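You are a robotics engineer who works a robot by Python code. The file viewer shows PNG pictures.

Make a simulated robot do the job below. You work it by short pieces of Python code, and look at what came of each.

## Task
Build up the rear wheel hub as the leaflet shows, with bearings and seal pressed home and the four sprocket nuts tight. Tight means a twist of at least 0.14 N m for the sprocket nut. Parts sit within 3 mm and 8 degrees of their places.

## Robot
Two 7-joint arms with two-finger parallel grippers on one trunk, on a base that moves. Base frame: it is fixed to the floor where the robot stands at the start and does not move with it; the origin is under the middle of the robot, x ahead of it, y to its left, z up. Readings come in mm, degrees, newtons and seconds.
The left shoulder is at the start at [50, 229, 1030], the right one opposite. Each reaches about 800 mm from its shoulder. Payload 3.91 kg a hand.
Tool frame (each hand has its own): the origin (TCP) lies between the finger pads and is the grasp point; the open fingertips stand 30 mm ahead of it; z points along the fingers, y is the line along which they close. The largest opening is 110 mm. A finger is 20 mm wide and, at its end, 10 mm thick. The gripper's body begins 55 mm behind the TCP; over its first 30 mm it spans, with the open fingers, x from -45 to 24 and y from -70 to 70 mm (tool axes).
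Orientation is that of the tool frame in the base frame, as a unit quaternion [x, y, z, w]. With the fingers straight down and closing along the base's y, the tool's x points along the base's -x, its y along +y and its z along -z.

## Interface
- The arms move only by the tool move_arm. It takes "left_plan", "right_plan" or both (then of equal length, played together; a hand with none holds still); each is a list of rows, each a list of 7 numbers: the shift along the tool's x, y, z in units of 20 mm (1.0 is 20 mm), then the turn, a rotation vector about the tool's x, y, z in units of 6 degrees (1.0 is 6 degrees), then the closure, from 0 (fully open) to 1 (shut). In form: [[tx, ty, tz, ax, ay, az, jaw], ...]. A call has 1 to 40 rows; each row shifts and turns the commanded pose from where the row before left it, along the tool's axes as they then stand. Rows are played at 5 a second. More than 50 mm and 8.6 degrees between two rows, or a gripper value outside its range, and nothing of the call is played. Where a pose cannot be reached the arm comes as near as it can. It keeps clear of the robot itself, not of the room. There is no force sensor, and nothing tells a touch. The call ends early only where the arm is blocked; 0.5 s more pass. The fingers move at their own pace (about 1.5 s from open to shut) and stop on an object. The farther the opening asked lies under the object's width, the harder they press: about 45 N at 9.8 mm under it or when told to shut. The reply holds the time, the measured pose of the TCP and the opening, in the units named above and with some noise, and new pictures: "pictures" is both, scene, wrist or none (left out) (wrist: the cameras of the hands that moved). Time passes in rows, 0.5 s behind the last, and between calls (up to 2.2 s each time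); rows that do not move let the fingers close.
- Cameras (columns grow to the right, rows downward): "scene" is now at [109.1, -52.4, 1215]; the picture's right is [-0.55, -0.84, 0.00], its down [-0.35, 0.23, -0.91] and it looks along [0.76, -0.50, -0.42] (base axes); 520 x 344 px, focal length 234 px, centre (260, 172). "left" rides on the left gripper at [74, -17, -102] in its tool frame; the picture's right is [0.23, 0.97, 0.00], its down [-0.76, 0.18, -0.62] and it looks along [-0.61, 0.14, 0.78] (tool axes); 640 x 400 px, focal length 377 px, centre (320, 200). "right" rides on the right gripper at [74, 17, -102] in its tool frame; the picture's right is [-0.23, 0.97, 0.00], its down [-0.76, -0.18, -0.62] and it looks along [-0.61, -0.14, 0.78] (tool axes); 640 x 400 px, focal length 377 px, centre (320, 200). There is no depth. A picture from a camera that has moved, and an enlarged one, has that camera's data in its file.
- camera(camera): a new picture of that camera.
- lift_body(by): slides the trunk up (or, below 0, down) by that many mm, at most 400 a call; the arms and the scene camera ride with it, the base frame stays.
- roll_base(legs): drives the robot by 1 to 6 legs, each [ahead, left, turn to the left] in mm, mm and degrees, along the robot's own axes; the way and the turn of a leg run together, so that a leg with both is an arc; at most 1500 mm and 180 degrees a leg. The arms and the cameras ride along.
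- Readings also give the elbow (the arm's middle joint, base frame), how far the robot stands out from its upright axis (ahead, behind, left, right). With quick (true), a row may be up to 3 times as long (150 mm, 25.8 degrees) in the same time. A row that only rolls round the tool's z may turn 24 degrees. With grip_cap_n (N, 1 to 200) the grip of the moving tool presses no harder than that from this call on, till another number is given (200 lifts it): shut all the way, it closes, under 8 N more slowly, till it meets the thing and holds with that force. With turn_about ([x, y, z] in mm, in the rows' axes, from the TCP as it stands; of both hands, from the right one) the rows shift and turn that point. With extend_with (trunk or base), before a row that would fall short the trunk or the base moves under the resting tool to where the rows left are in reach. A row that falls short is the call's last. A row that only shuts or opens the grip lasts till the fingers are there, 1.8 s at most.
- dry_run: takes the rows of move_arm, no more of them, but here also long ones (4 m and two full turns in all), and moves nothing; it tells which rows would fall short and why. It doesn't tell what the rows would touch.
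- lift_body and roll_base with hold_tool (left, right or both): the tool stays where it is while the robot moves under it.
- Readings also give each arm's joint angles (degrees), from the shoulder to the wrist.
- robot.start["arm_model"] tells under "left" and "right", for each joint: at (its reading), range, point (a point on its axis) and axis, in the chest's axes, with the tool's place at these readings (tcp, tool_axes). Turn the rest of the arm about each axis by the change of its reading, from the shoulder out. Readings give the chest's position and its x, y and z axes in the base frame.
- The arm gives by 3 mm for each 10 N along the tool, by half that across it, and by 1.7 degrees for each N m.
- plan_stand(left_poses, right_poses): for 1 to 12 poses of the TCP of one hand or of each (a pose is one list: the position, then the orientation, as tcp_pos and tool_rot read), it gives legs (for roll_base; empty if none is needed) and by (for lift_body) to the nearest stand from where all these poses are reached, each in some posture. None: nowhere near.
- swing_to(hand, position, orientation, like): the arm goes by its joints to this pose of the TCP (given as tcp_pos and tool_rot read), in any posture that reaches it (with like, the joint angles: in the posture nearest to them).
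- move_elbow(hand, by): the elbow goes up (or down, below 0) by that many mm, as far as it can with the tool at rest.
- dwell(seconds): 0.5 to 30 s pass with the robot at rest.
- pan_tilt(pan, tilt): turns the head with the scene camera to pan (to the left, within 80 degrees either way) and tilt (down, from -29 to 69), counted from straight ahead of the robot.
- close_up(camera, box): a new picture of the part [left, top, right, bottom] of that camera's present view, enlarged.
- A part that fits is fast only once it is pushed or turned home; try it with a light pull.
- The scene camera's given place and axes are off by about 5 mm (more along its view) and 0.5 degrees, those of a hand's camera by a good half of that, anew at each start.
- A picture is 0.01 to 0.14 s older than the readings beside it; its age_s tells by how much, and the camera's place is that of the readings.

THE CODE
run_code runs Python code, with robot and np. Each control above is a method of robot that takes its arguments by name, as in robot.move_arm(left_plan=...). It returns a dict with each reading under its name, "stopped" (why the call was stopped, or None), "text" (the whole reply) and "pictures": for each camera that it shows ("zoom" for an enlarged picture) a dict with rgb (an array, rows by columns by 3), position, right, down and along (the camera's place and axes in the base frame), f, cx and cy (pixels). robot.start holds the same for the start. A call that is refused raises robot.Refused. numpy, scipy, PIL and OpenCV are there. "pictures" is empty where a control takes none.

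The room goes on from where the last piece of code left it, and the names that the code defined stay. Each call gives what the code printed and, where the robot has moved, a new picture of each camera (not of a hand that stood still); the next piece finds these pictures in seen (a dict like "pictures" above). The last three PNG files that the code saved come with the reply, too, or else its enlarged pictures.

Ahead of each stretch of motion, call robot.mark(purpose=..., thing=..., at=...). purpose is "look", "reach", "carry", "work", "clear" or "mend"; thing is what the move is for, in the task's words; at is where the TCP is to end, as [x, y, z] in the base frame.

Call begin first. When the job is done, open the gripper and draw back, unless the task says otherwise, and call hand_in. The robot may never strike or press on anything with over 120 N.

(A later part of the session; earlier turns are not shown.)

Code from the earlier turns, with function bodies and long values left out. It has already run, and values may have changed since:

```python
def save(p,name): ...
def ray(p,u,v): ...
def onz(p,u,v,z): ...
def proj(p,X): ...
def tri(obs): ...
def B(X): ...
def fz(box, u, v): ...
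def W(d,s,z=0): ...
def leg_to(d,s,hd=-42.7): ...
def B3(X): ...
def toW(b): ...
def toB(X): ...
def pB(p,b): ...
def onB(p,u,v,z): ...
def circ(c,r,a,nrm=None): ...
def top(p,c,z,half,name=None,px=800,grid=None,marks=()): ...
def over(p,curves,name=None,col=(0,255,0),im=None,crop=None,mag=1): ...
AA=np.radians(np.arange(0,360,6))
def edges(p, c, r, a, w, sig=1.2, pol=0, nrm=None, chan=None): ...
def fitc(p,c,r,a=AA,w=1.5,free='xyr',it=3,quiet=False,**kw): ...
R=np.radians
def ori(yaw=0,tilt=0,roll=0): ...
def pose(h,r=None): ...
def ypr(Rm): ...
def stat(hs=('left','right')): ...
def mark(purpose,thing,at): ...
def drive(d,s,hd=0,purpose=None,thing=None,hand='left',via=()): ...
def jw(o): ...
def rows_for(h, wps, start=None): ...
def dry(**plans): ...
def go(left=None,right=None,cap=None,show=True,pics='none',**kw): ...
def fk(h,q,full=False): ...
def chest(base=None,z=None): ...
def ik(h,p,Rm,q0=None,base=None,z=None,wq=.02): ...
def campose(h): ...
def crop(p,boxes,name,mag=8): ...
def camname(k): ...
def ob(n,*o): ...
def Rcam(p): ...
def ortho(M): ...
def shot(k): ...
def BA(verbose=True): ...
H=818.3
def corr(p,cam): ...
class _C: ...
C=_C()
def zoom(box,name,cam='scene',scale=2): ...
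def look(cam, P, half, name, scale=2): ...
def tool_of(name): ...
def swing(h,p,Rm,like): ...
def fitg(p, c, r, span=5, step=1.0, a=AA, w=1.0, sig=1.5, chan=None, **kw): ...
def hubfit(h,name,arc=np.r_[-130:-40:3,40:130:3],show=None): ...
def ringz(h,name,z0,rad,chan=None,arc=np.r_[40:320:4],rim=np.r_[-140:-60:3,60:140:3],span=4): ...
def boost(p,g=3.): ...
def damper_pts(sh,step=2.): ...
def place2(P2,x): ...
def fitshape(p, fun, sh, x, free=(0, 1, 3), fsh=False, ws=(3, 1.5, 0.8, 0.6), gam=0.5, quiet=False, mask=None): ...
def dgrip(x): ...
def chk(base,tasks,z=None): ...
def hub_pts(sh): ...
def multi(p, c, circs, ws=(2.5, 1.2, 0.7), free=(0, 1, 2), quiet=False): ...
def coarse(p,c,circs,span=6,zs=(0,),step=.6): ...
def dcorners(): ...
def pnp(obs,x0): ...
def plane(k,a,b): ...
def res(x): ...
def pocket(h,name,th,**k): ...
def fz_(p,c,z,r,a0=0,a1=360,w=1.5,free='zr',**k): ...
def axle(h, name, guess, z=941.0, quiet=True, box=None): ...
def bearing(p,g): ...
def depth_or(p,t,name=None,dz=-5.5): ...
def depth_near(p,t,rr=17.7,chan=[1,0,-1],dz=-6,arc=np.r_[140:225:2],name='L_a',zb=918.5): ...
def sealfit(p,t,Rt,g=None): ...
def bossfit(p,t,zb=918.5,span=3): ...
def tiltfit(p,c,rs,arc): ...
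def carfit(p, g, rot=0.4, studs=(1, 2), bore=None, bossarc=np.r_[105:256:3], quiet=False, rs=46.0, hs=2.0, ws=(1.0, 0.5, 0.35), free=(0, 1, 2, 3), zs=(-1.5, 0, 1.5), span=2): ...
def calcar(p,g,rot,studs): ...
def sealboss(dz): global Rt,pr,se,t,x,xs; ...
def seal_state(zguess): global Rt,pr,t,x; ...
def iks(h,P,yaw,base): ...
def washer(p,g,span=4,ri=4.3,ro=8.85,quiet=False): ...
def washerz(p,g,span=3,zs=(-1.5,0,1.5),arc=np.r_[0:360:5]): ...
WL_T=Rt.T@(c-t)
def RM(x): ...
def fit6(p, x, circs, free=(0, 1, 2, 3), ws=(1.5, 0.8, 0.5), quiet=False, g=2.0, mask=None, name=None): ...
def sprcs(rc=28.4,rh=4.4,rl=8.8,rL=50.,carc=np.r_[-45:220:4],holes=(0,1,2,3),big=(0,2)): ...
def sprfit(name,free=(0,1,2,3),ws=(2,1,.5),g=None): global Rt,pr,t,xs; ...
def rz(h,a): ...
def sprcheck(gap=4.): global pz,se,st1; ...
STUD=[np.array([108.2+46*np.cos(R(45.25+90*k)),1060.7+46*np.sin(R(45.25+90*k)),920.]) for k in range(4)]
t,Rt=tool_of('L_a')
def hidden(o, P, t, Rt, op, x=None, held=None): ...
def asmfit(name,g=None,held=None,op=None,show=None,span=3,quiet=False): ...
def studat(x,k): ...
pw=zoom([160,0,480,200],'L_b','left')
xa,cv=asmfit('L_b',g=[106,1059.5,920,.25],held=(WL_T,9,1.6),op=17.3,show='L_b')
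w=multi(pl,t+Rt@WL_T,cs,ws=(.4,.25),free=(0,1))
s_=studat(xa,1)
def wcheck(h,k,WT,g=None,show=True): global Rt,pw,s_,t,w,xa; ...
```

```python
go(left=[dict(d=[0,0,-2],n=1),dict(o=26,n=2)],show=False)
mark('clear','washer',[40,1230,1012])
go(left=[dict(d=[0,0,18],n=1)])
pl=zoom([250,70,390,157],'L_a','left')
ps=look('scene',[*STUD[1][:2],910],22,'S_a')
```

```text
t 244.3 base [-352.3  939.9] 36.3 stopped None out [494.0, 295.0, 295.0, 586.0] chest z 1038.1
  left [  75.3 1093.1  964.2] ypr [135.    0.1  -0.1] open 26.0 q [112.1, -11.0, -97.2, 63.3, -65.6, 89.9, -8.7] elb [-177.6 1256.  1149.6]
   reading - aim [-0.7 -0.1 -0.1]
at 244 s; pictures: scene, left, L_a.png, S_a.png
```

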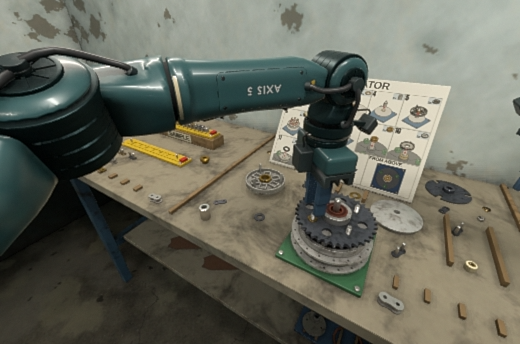

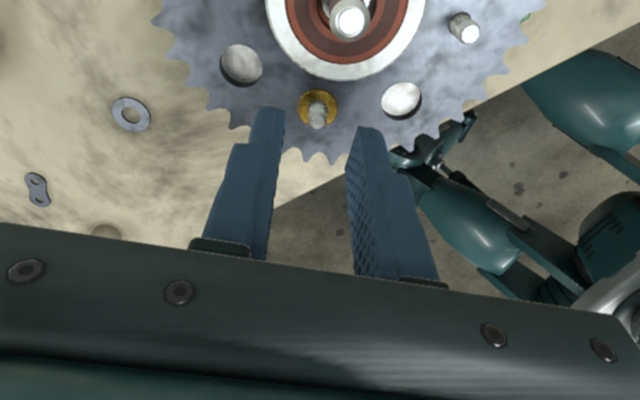

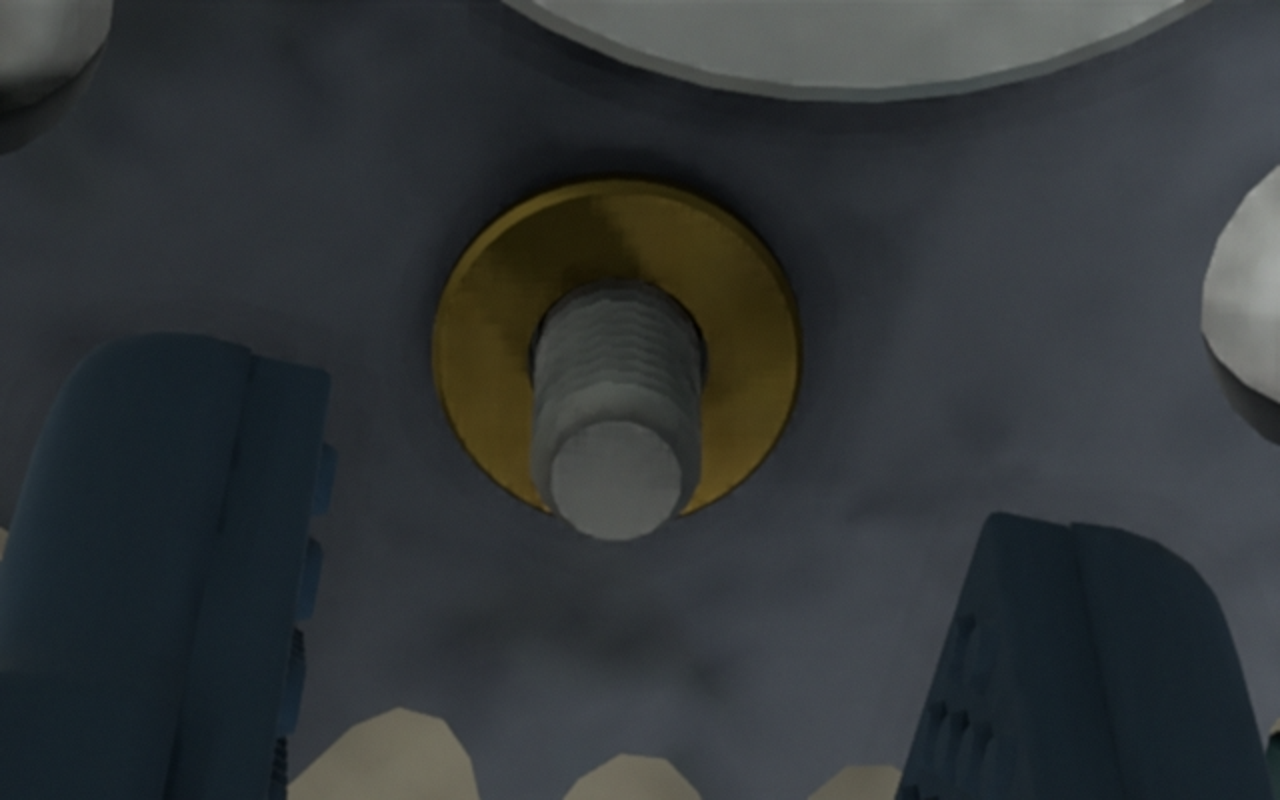

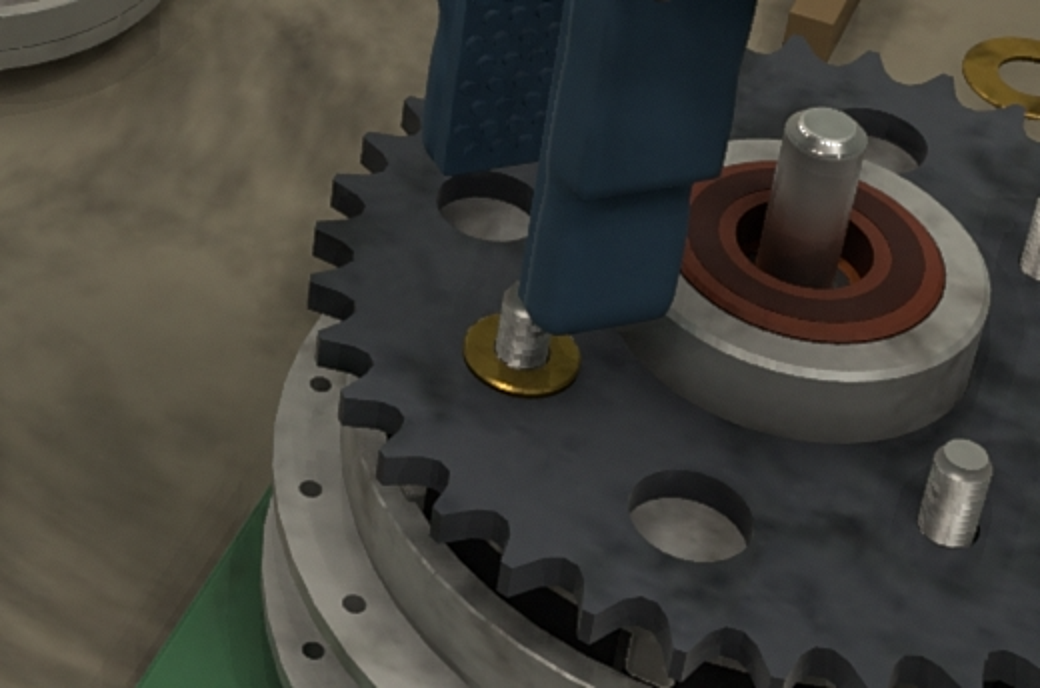

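```python
t,Rt=tool_of('L_a'); t=pose('left')[0]
ps=look('scene',t+[0,0,100],140,'S_hand')
def boxpts(t,Rt,x0,x1,y0,y1,z0,z1,n=14):
    out=[]
    for a in (x0,x1):
        for b in (y0,y1): out.append(np.linspace([a,b,z0],[a,b,z1],n))
    for z in (z0,z1):
        for a in (x0,x1): out.append(np.linspace([a,y0,z],[a,y1,z],2*n))
        for b in (y0,y1): out.append(np.linspace([x0,b,z],[x1,b,z],n))
    return [t+q@Rt.T for q in out]
over(ps,boxpts(t,Rt,-45,24,-70,70,-85,-55),'o1')
pw4=look('scene',[414,1376,830],70,'S_w4')
```

```text
at 244 s; pictures: S_hand.png, o1.png, S_w4.png
```

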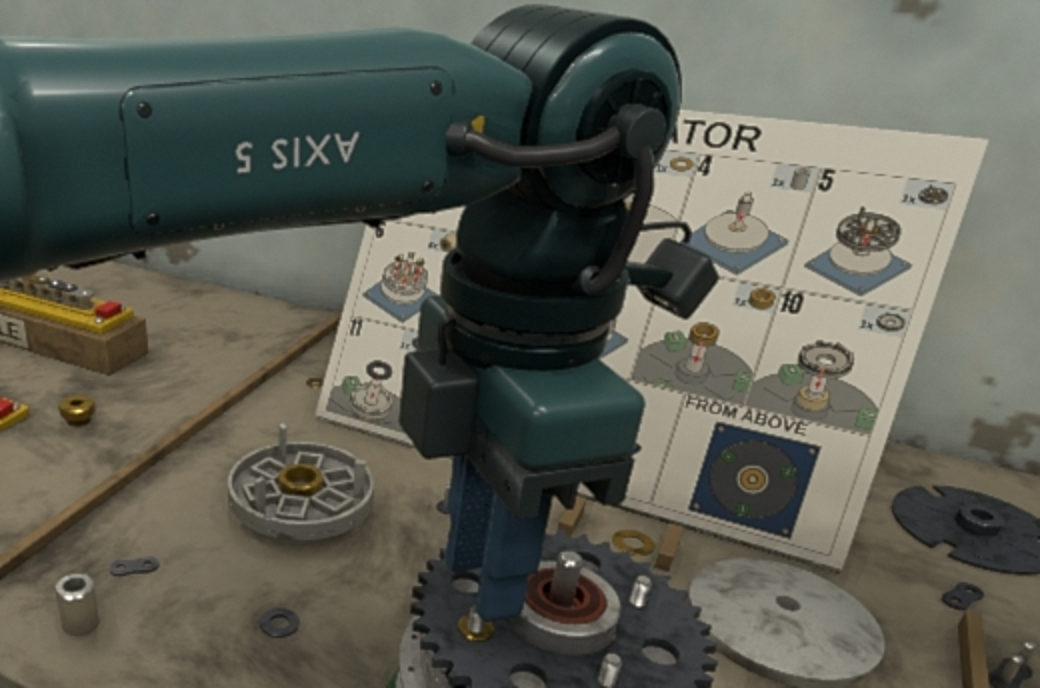

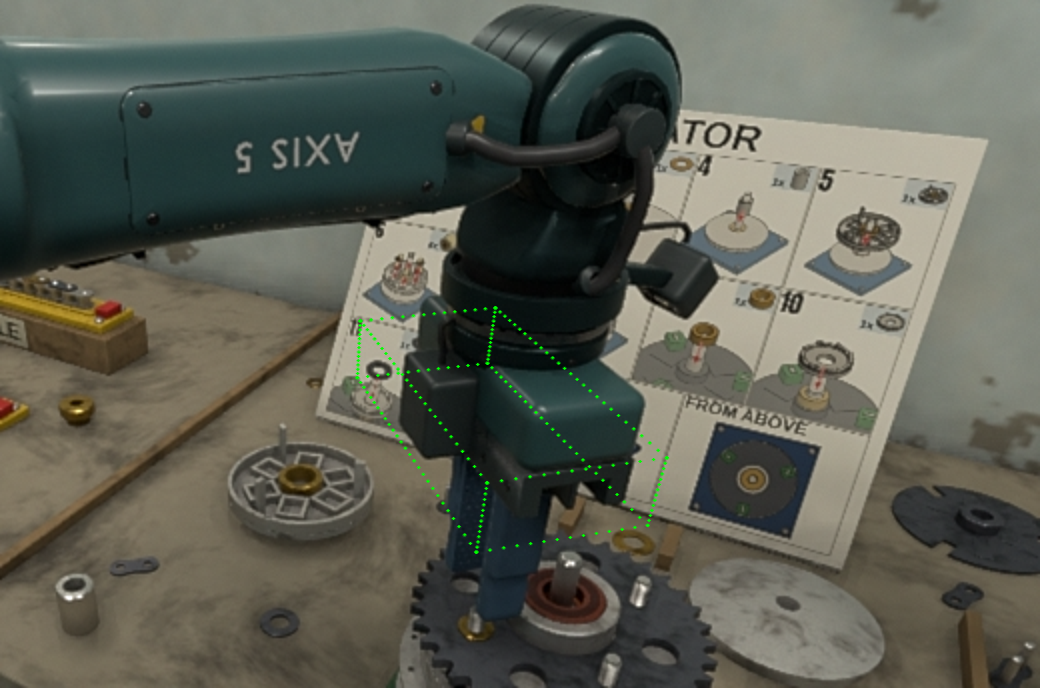

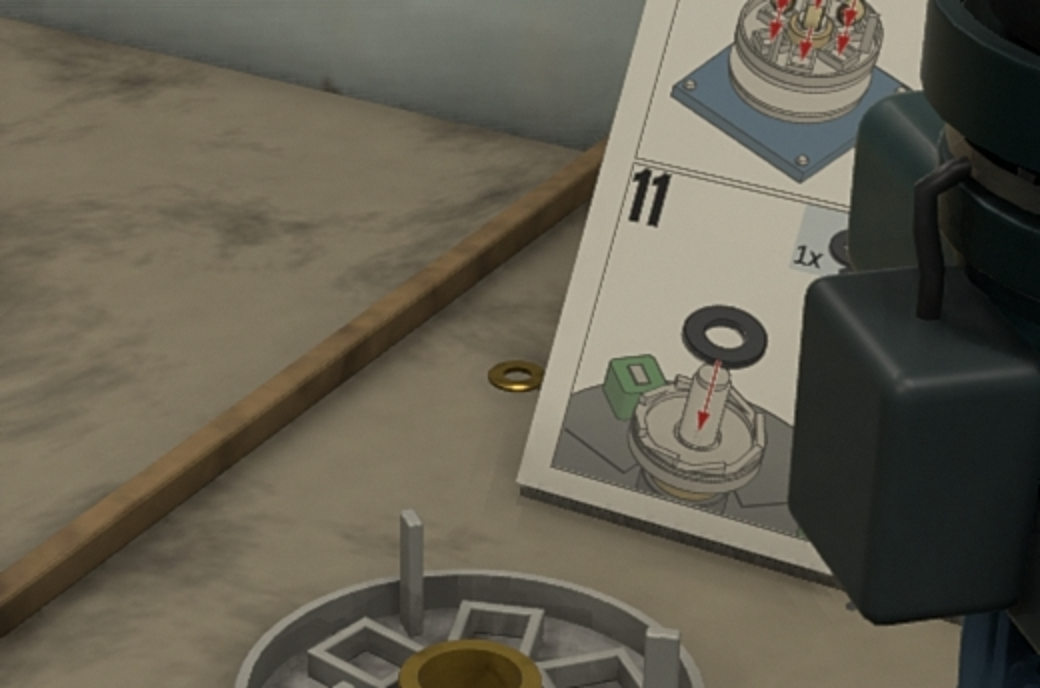

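```python
go(left=[dict(d=[-8,8,40],n=1),dict(p=[-10,1290,1012],R=ori(175),n=5)])
p=corr(seen['right'],'right') if 'right' in seen else None
pr=look('right',[426,752,820],45,'R_w3'); a,ra,b,rb=washer(pr,[426,752,820],span=6); W3=a.copy()
over(pr,[circ(a,ra,AA[::2]),circ(b,rb,AA[::2])],'R_w3')
drive(-338,935,45,'reach','washer','right')
```

```text
t 245.9 base [-352.3  939.9] 36.3 stopped None out [575.0, 295.0, 391.0, 586.0] chest z 1037.6
  left [ -10.4 1290.3 1011.4] ypr [175.3  -0.2  -0.1] open 26.0 q [119.2, 21.3, -102.6, 82.0, -63.2, 92.4, 17.0] elb [-298.3 1381.1 1176.9]
   reading - aim [-0.4  0.3 -0.6]
circle [430.81 755.52 820.  ] dia 8.73 n 58 mad 0.03
circle [430.48 755.7  820.  ] dia 18.01 n 56 mad 0.03
t 247.1 base [-338.4  933.5] 45.4 stopped None out [575.0, 295.0, 390.0, 586.0] chest z 1036.6
  left [ -53.4 1332.2 1009.4] ypr [-176.1   -0.2   -0.2] open 26.0 q [119.2, 21.1, -102.6, 81.9, -63.2, 92.5, 16.8] elb [-351.1 1385.6 1177. ]
  right [ 260.6  877.  1011. ] ypr [-44.1  -0.1  -0.1] open 27.8 q [117.8, 79.8, -91.6, 95.9, -81.9, 115.1, -72.8] elb [ 124.9  644.1 1071.2]
at 247 s; pictures: scene, right, left, R_w3.png
```

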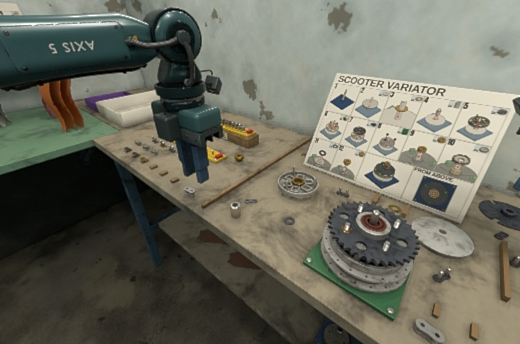

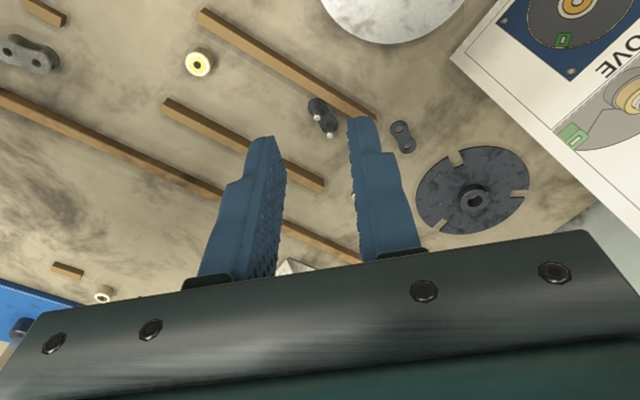

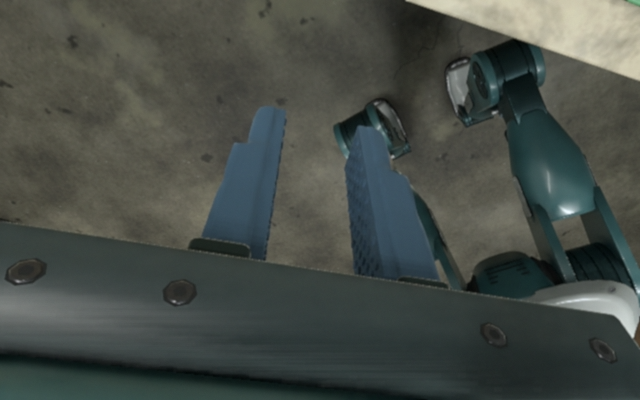

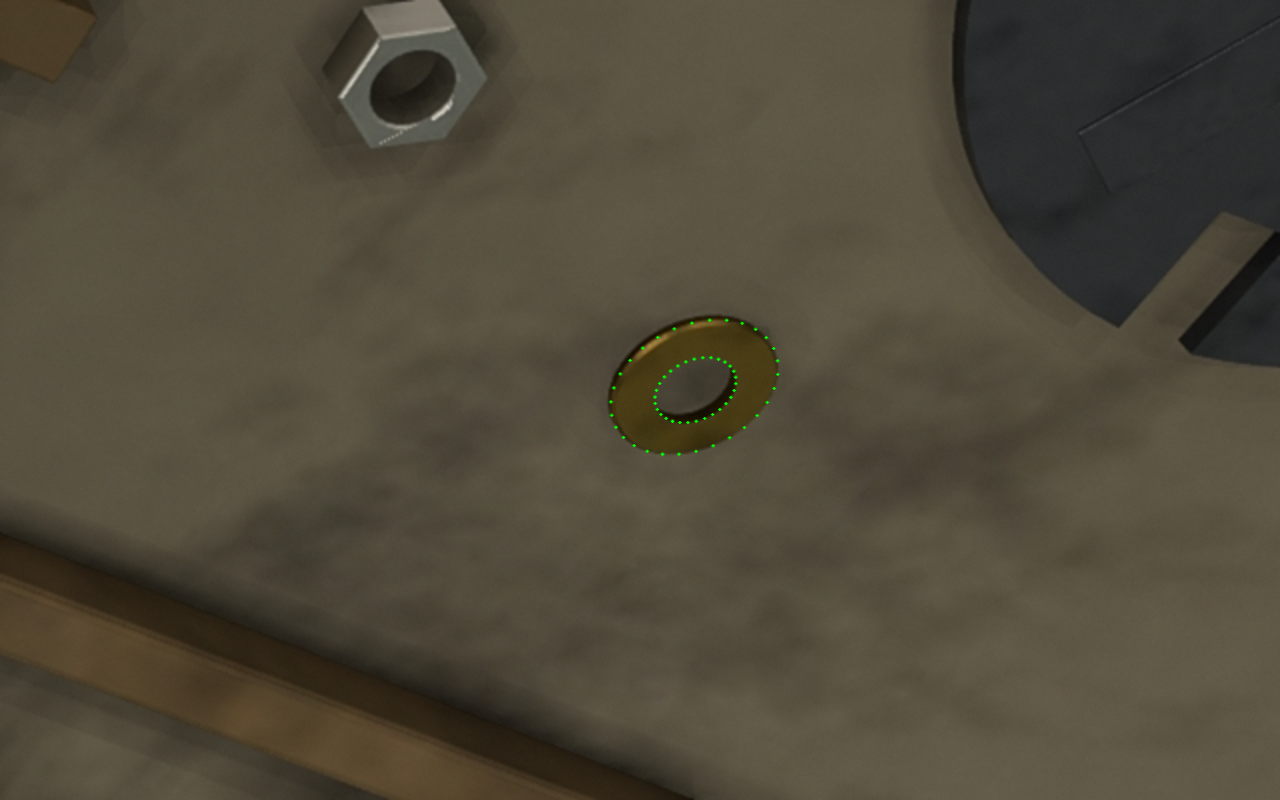

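```python
mark('reach','washer',[429,754,849])
Rw=[dict(p=[380,778,960],R=ori(-45),o=30,n=4),dict(p=[429,754.5,900],n=2),dict(p=[429,754.5,866],n=1),dict(n=1)]
dry(right=Rw); go(right=Rw)
def wlook(h,g,nm=None):
    global t,Rt,a
    nm=nm or h[0].upper()+'_a'; p=zoom([235,75,395,175],nm,h); t,Rt=tool_of(nm); print(t,ypr(Rt))
    a,ra,b,rb=washer(p,[g[0],g[1],H+1.6],span=5); a=washerz(p,a,span=.6,zs=(0,)); print('washer - tool',a-t,'in tool',Rt.T@(a-t))
    over(p,[circ(a,4.39,AA[::2]),circ(a,8.65,AA[::2])],nm)
wlook('right',[429.5,755])
```

```text
8 rows: every row is in reach
t 249.3 base [-338.3  933.4] 45.4 stopped None out [575.0, 295.0, 390.0, 718.0] chest z 1036.7
  right [427.2 753.2 866.9] ypr [-45.   -0.1   0.2] open 29.7 q [99.9, 75.1, -100.1, 49.5, -87.7, 91.1, -115.4] elb [ 138.3  672.7 1049.2]
   reading - aim [-1.8 -1.3  0.9]
[427.7 755.2 868.6] [-44.9  -0.2  -0. ]
circle [429.48 756.37 819.9 ] dia 8.91 n 60 mad 0.01
circle [429.26 756.63 819.9 ] dia 18.06 n 57 mad 0.05
multi [428.94 757.23 821.86] 142 mad 0.01
washer - tool [  1.2   2.  -46.7] in tool [ 0.4  2.3 46.7]
at 249 s; pictures: scene, right, R_a.png
```

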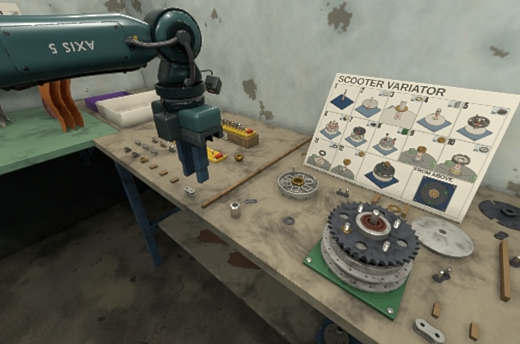

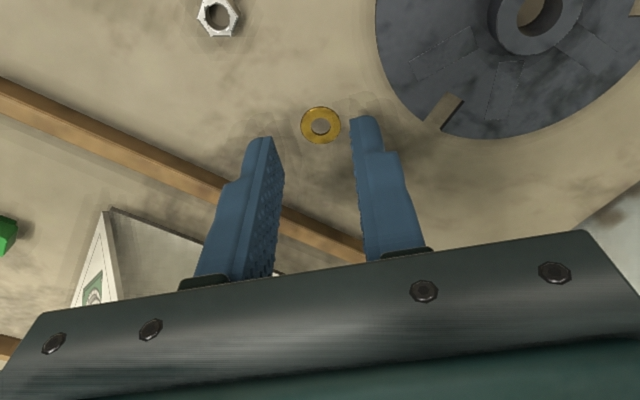

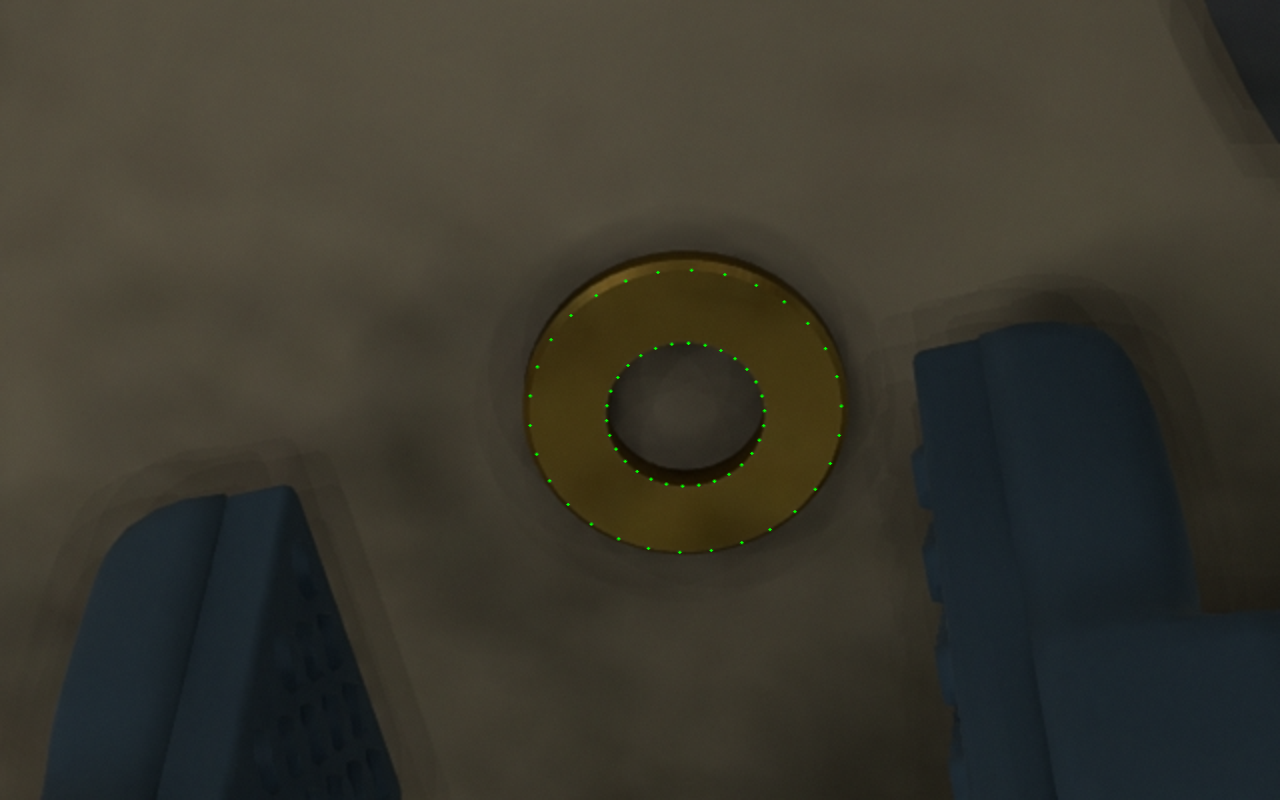

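```python
go(right=[dict(d=[.7,1.2,-12],o=26,n=1),dict(d=[0,0,-6.2],n=2),dict(n=1),dict(o=0,n=4)],cap=18)
def wheld(h,g=None):
    global t,Rt
    nm=h[0].upper()+'_a'; p=zoom([255,100,385,181],nm,h); t,Rt=tool_of(nm)
    cs=[(4.41,0,np.r_[0:360:5],None),(8.68,0,np.r_[0:360:5],None)]
    c=coarse(p,t+Rt@[0,0,29.5],cs,span=3,step=.3); c1=multi(p,c,cs,ws=(.4,.25),quiet=True); c=multi(p,c,cs,ws=(.4,.25),free=(0,1),quiet=True)
    print('free depth',Rt.T@(c1-t),'fixed',Rt.T@(c-t)); tiltfit(p,c,(4.41,8.68),np.r_[0:360:4])
    over(p,[circ(c,4.41,AA[::2]),circ(c,8.68,AA[::2])],nm); return Rt.T@(c-t)
WR_T=wheld('right')
```

```text
t 251.6 base [-338.3  933.4] 45.4 stopped None out [575.0, 295.0, 389.0, 718.0] chest z 1029.9
  right [428.2 754.1 848.7] ypr [-45.  -0.   0.] open 17.0 q [97.7, 74.7, -99.7, 48.8, -87.0, 89.6, -115.7] elb [ 138.6  674.5 1038.3]
   reading - aim [-1.5 -1.6  0.9]
free depth [ 0.1 -0.2 29.7] fixed [ 0.2 -0.2 29.5]
tilt fit [428.7 754.3 820.4] normal deg [ 0.4 -0.3] mad 0.016
at 252 s; pictures: scene, right, R_a.png
```

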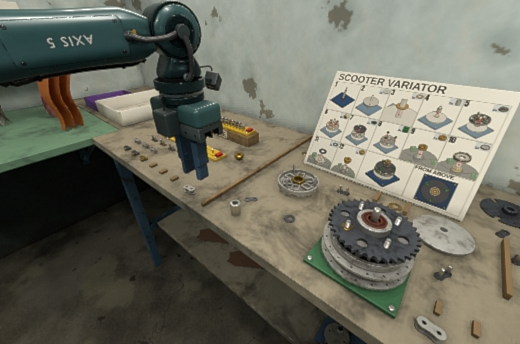

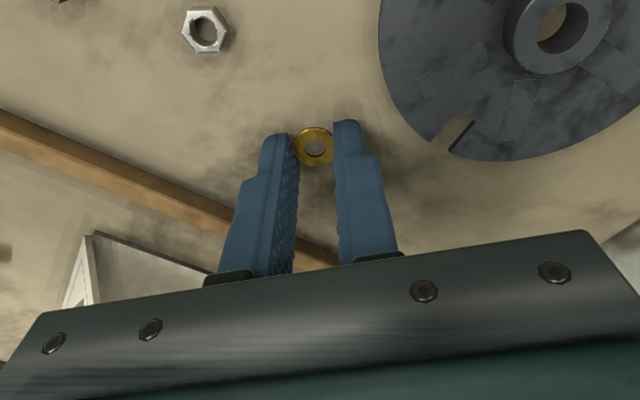

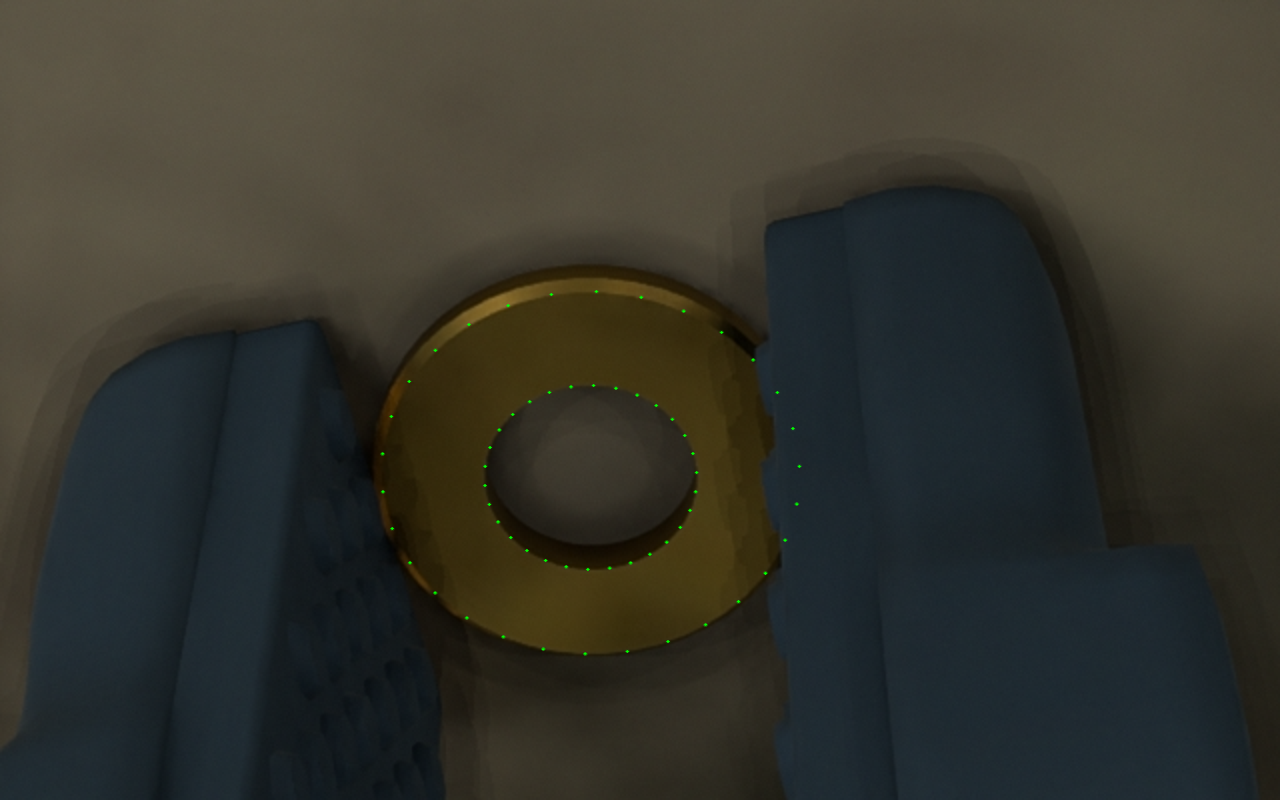

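```python
pn=look('right',[372,770,823],20,'R_n4')
mark('carry','washer',[*STUD[3][:2],946])
Rw=[dict(d=[0,0,15],n=1),dict(d=[-25,12,65],n=2),dict(p=[320,830,990],n=3),dict(p=[150,1018,990],n=7),dict(p=[STUD[3][0],STUD[3][1],970],n=1),dict(p=[STUD[3][0],STUD[3][1],957],n=2),dict(n=1)]
dry(right=Rw); go(right=Rw)
e=wcheck('right',3,WR_T,g=[108.8,1060.3,920.5,.3])
```

```text
17 rows: every row is in reach
t 255.2 base [-338.3  933.4] 45.4 stopped None out [575.0, 295.0, 389.0, 555.0] chest z 1028.8
  right [ 139.7 1028.7  956.1] ypr [-45.2  -0.    0. ] open 16.9 q [109.4, 61.7, -91.6, 112.0, -75.5, 100.9, -38.1] elb [ 157.   736.7 1084.1]
   reading - aim [-1.2  0.4 -0.9]
fit [ 108.62 1060.8   920.97    0.25    0.      0.  ] 295 mad 0.045 bias [-0.0, -0.02, 0.04, 0.02, 0.14, 0.0, 0.08]
stud - washer [ 0.2 -0.7 -4.2] washer in tool [ 0.2 -0.2 29.5] [-45.   -0.1  -0.2]
at 255 s; pictures: scene, right, R_n4.png, R_a.png
```

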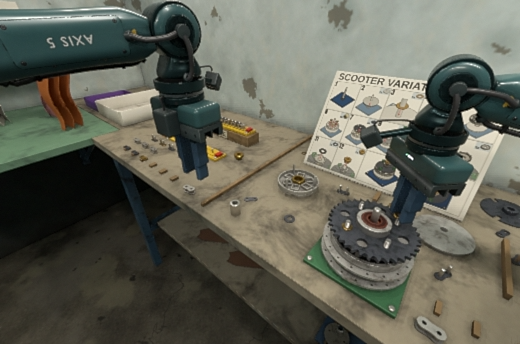

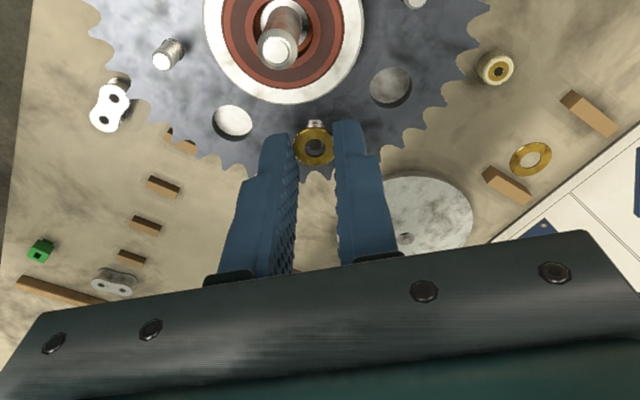

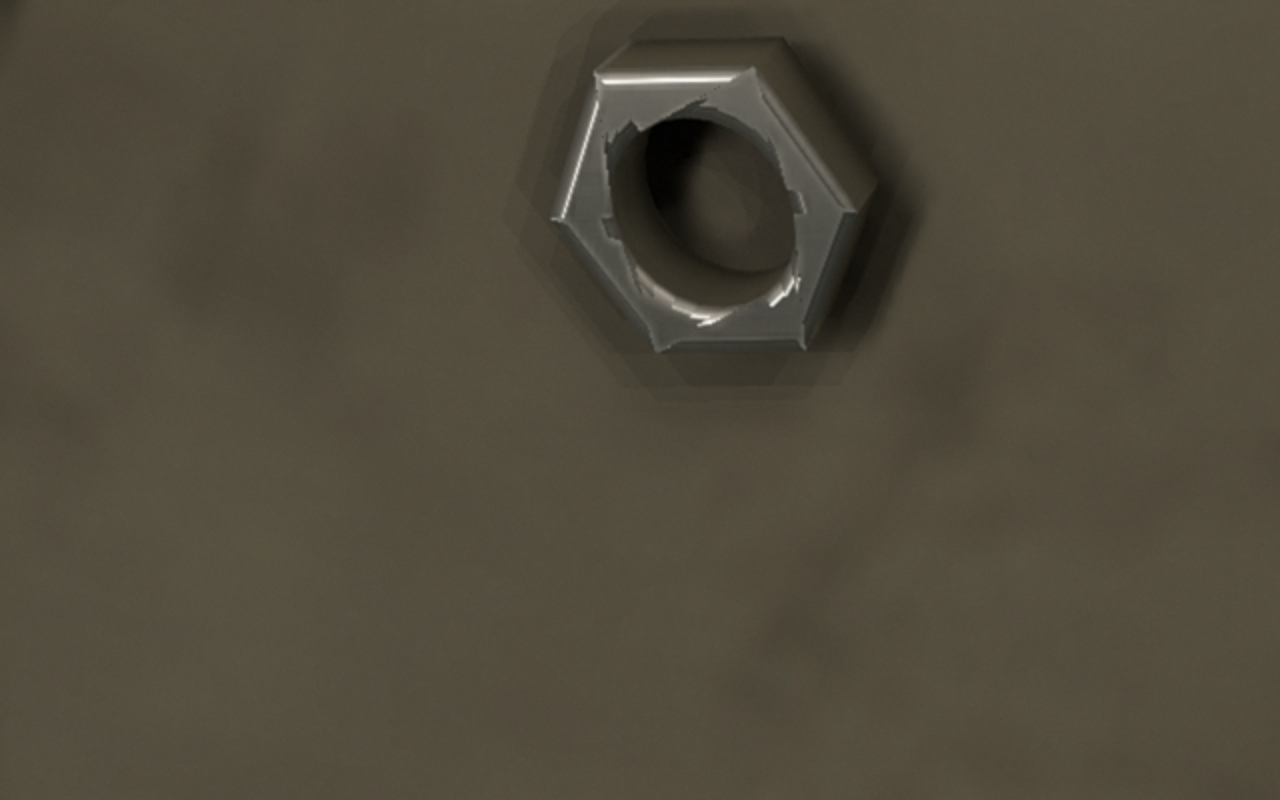

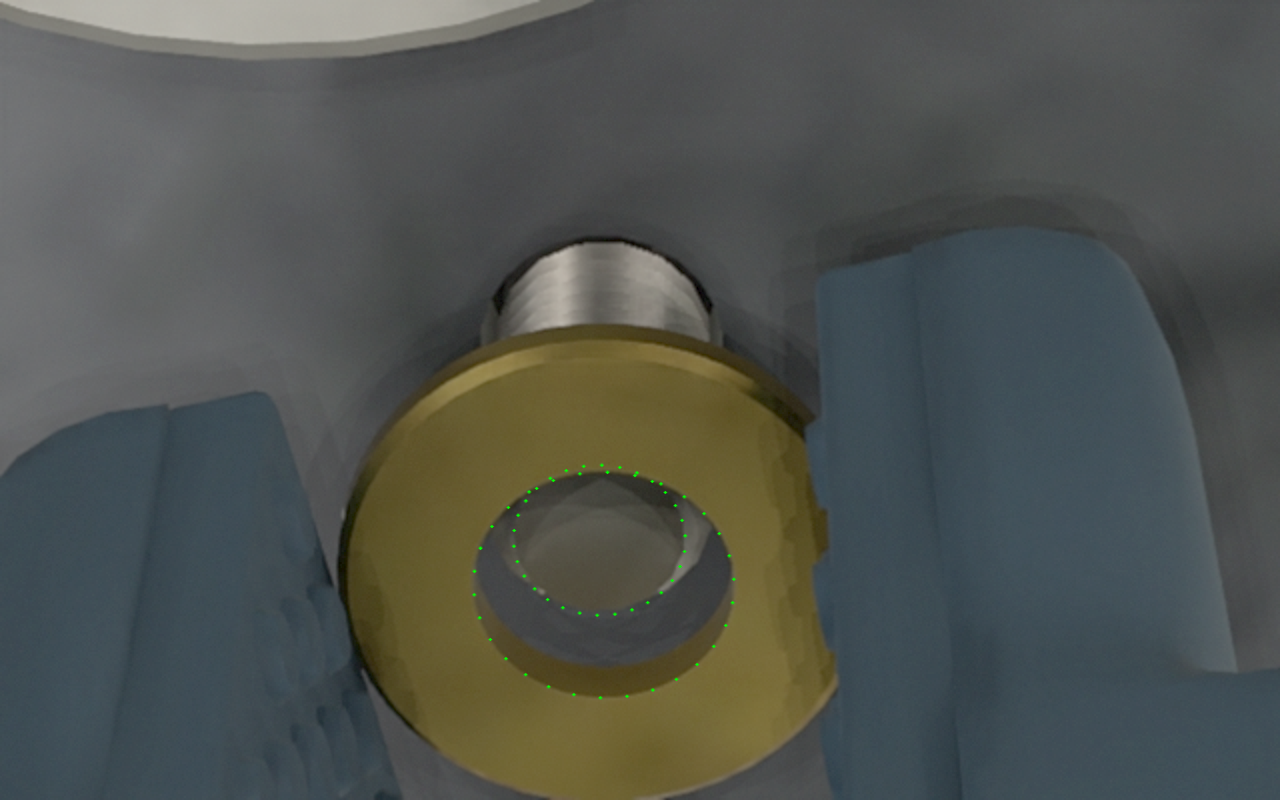

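```python
go(right=[dict(d=[.1,-.6,-2.0],n=1)])
e=wcheck('right',3,WR_T)
```

```text
t 255.7 base [-338.3  933.4] 45.4 stopped None out [576.0, 295.0, 389.0, 556.0] chest z 1028.8
  right [ 139.7 1028.5  953.5] ypr [-45.  -0.   0.] open 16.9 q [109.2, 61.8, -91.7, 112.2, -75.7, 100.6, -38.0] elb [ 159.4  733.4 1082.9]
   reading - aim [-1.2  0.8 -1.5]
fit [ 107.59 1061.18  921.74    0.17    0.      0.  ] 301 mad 0.052 bias [-0.0, -0.02, 0.04, 0.01, 0.13, -0.02, 0.11]
stud - washer [ 0.4 -0.3 -2.7] washer in tool [ 0.2 -0.2 29.5] [-45.   -0.1  -0.2]
at 256 s; pictures: scene, R_a.png
```

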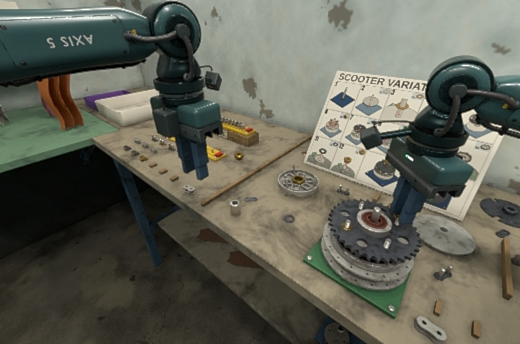

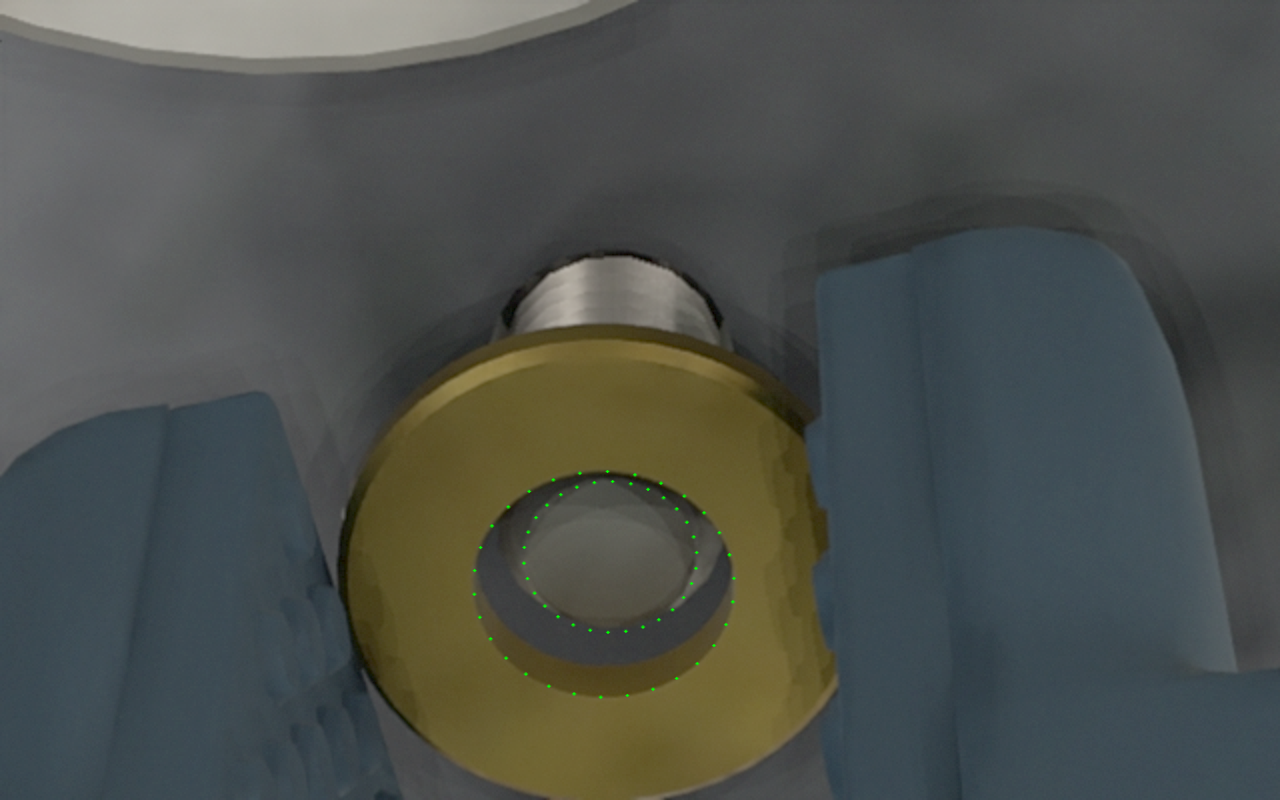

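```python
go(right=[dict(d=[.4,-.3,-1],n=1),dict(d=[0,0,-4],n=3)])
e=wcheck('right',3,WR_T)
```

```text
t 256.8 base [-338.3  933.4] 45.4 stopped None out [576.0, 295.0, 389.0, 556.0] chest z 1028.8
  right [ 141.1 1028.2  948.2] ypr [-45.  -0.   0.] open 16.9 q [108.6, 62.1, -91.8, 112.5, -76.2, 100.2, -38.1] elb [ 155.9  734.3 1082.1]
   reading - aim [-0.2  0.8 -1.8]
fit [ 108.77 1059.94  921.86    0.17    0.      0.  ] 324 mad 0.051 bias [-0.01, -0.02, 0.05, 0.03, 0.08, -0.01, 0.11]
stud - washer [-0.1  0.2  1.7] washer in tool [ 0.2 -0.2 29.5] [-45.    0.   -0.3]
at 257 s; pictures: scene, right, R_a.png
```

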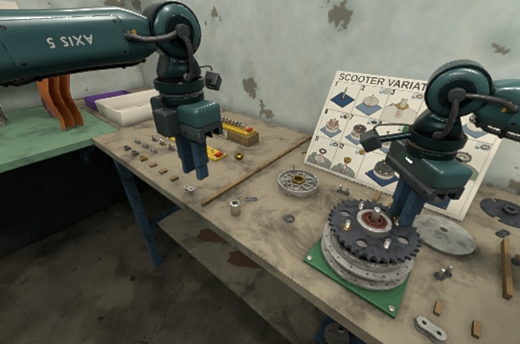

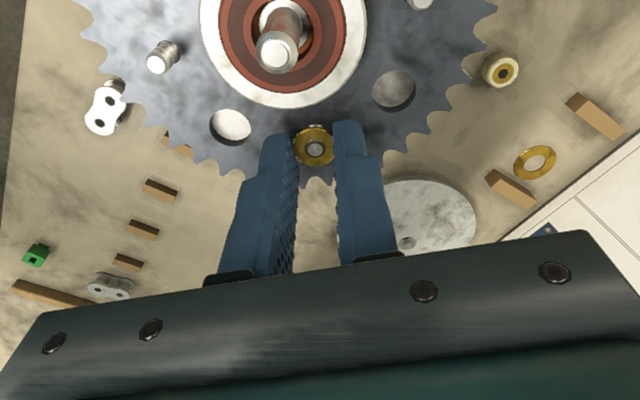

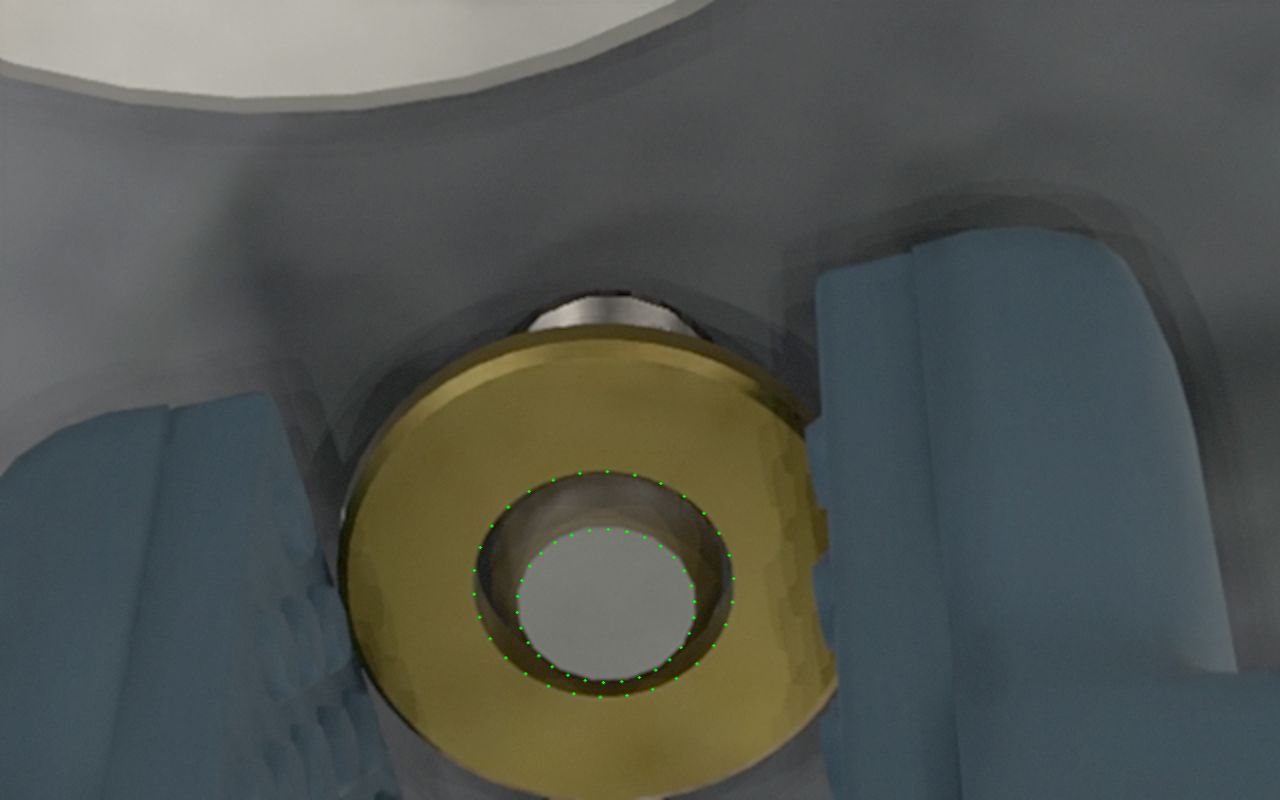

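```python
go(right=[dict(d=[0,0,-6],n=2),dict(o=26,n=2)],show=False)
p=C['R_n4']; V=np.array([onB(p,*u,H+6.5) for u in [(598,73),(752,70),(855,211),(806,348),(657,351),(553,218)]]); c=V.mean(0)
ang=np.degrees(np.arctan2(V[:,1]-c[1],V[:,0]-c[0])); print(c,np.linalg.norm(V-c,axis=1),ang%60)
hole,rh=fitc(p,c,4.3,free='xyr',w=.8)
for z in (H,): print([onB(p,*u,z)-V[i] for i,u in ((1,(785,38)),(2,(878,184)),(0,(632,41)))])
N4=c; N4A=np.mean(ang%60)
mark('clear','washer',[200,930,1000])
go(right=[dict(d=[0,0,20],n=1)],show=False)
pr=zoom([250,80,390,167],'R_a','right')
```

```text
[374.1 774.3 824.8] [7.4 7.3 7.4 7.4 7.4 7.4] [32.9 33.5 33.4 33.7 32.8 33.1]
circle [373.9  774.59 824.8 ] dia 9.38 n 54 mad 0.12
[array([ 0.1,  0.1, -6.5]), array([ 0.1, -0.4, -6.5]), array([-0.1,  0. , -6.5])]
at 259 s; pictures: scene, right, R_a.png
```

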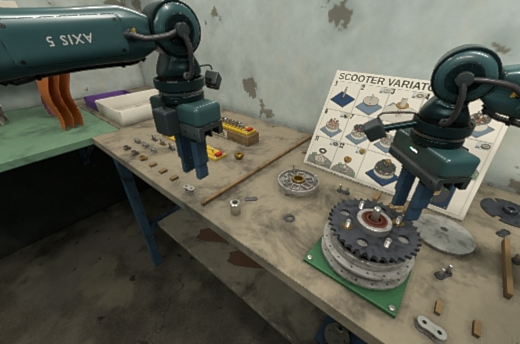

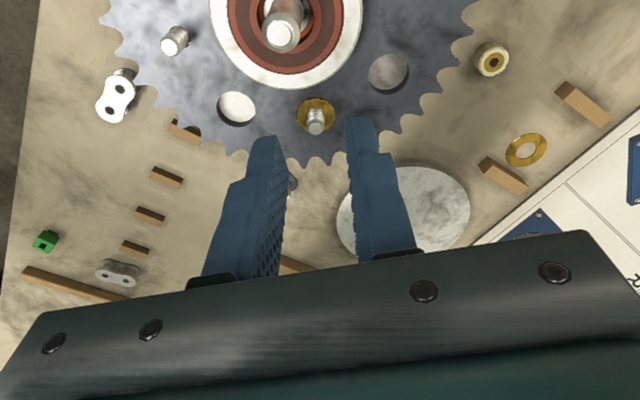

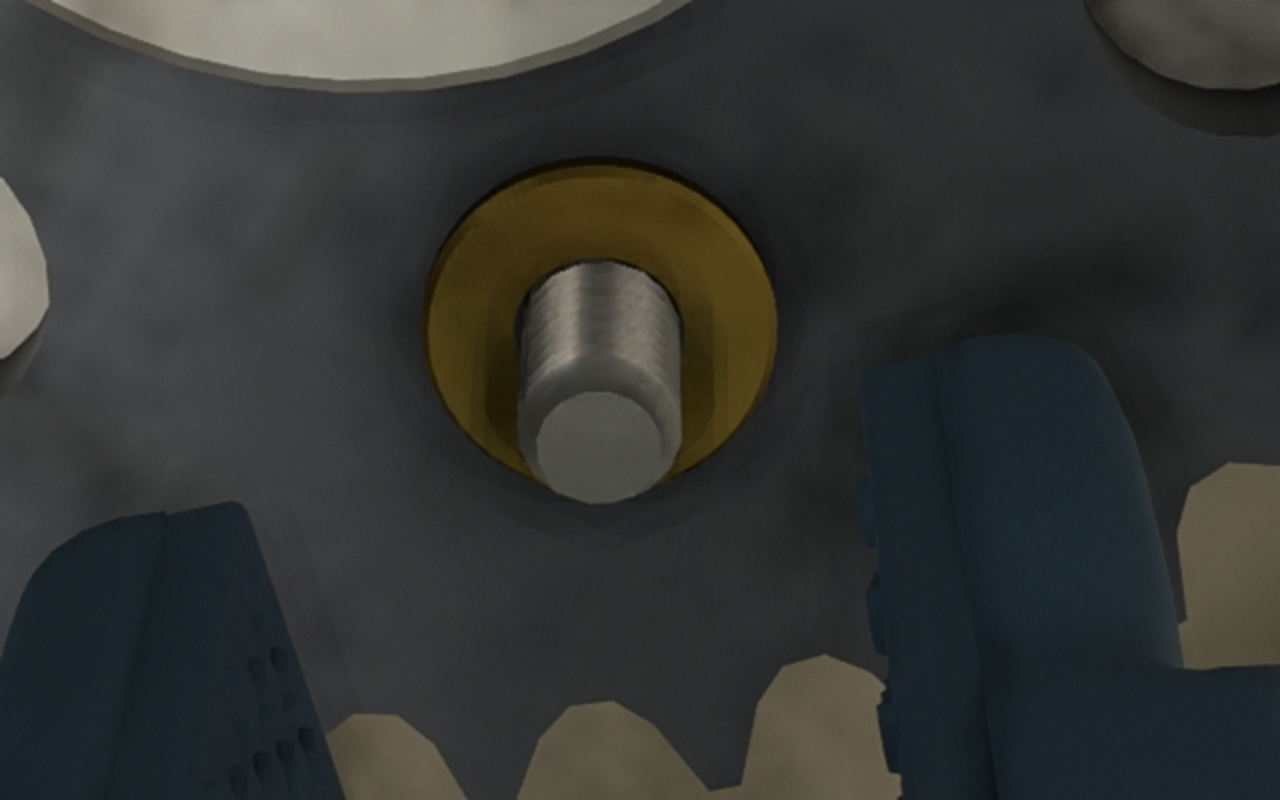

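```python
mark('reach','sprocket nut',[N4[0],N4[1],851.5])
Rw=[dict(d=[8,-8,30],n=1),dict(p=[300,845,975],R=ori(-30),n=6),dict(p=[N4[0]-1,N4[1]-1,905],R=ori(-26.8),o=26,n=3),dict(p=[N4[0]-1,N4[1]-1,868],n=1),dict(n=1)]
dry(right=Rw); go(right=Rw)
def hexpts(sh):
    a=sh[0]; P=[];N=[]
    for k in range(6):
        n=np.array([np.cos(R(60*k)),np.sin(R(60*k))]); tt=np.array([-n[1],n[0]])
        for u in np.linspace(-2.6,2.6,9): P.append(n*a+tt*u);N.append(n)
    return np.array(P),np.array(N)
def hexv(c,ang,a=6.45,dz=0):
    V=[np.array(c)+[a/np.cos(R(30))*np.cos(R(ang+30+60*k)),a/np.cos(R(30))*np.sin(R(ang+30+60*k)),dz] for k in range(7)]
    return np.concatenate([np.linspace(V[k],V[k+1],5)[:-1] for k in range(6)])
pr=zoom([260,90,380,165],'R_a','right'); t,Rt=tool_of('R_a'); print(t,ypr(Rt))
```

```text
12 rows: every row is in reach
t 261.3 base [-338.3  933.4] 45.4 stopped None out [575.0, 295.0, 389.0, 666.0] chest z 1031.9
  right [370.9 773.2 864.8] ypr [-26.5  -0.    0. ] open 25.6 q [96.8, 85.5, -93.5, 73.5, -90.3, 93.2, -120.0] elb [ 110.5  624.1 1036.9]
   reading - aim [-2.3 -0.2 -3.2]
[371.4 773.2 862.9] [-26.5   0.   -0. ]
at 261 s; pictures: scene, right, R_a.png
```

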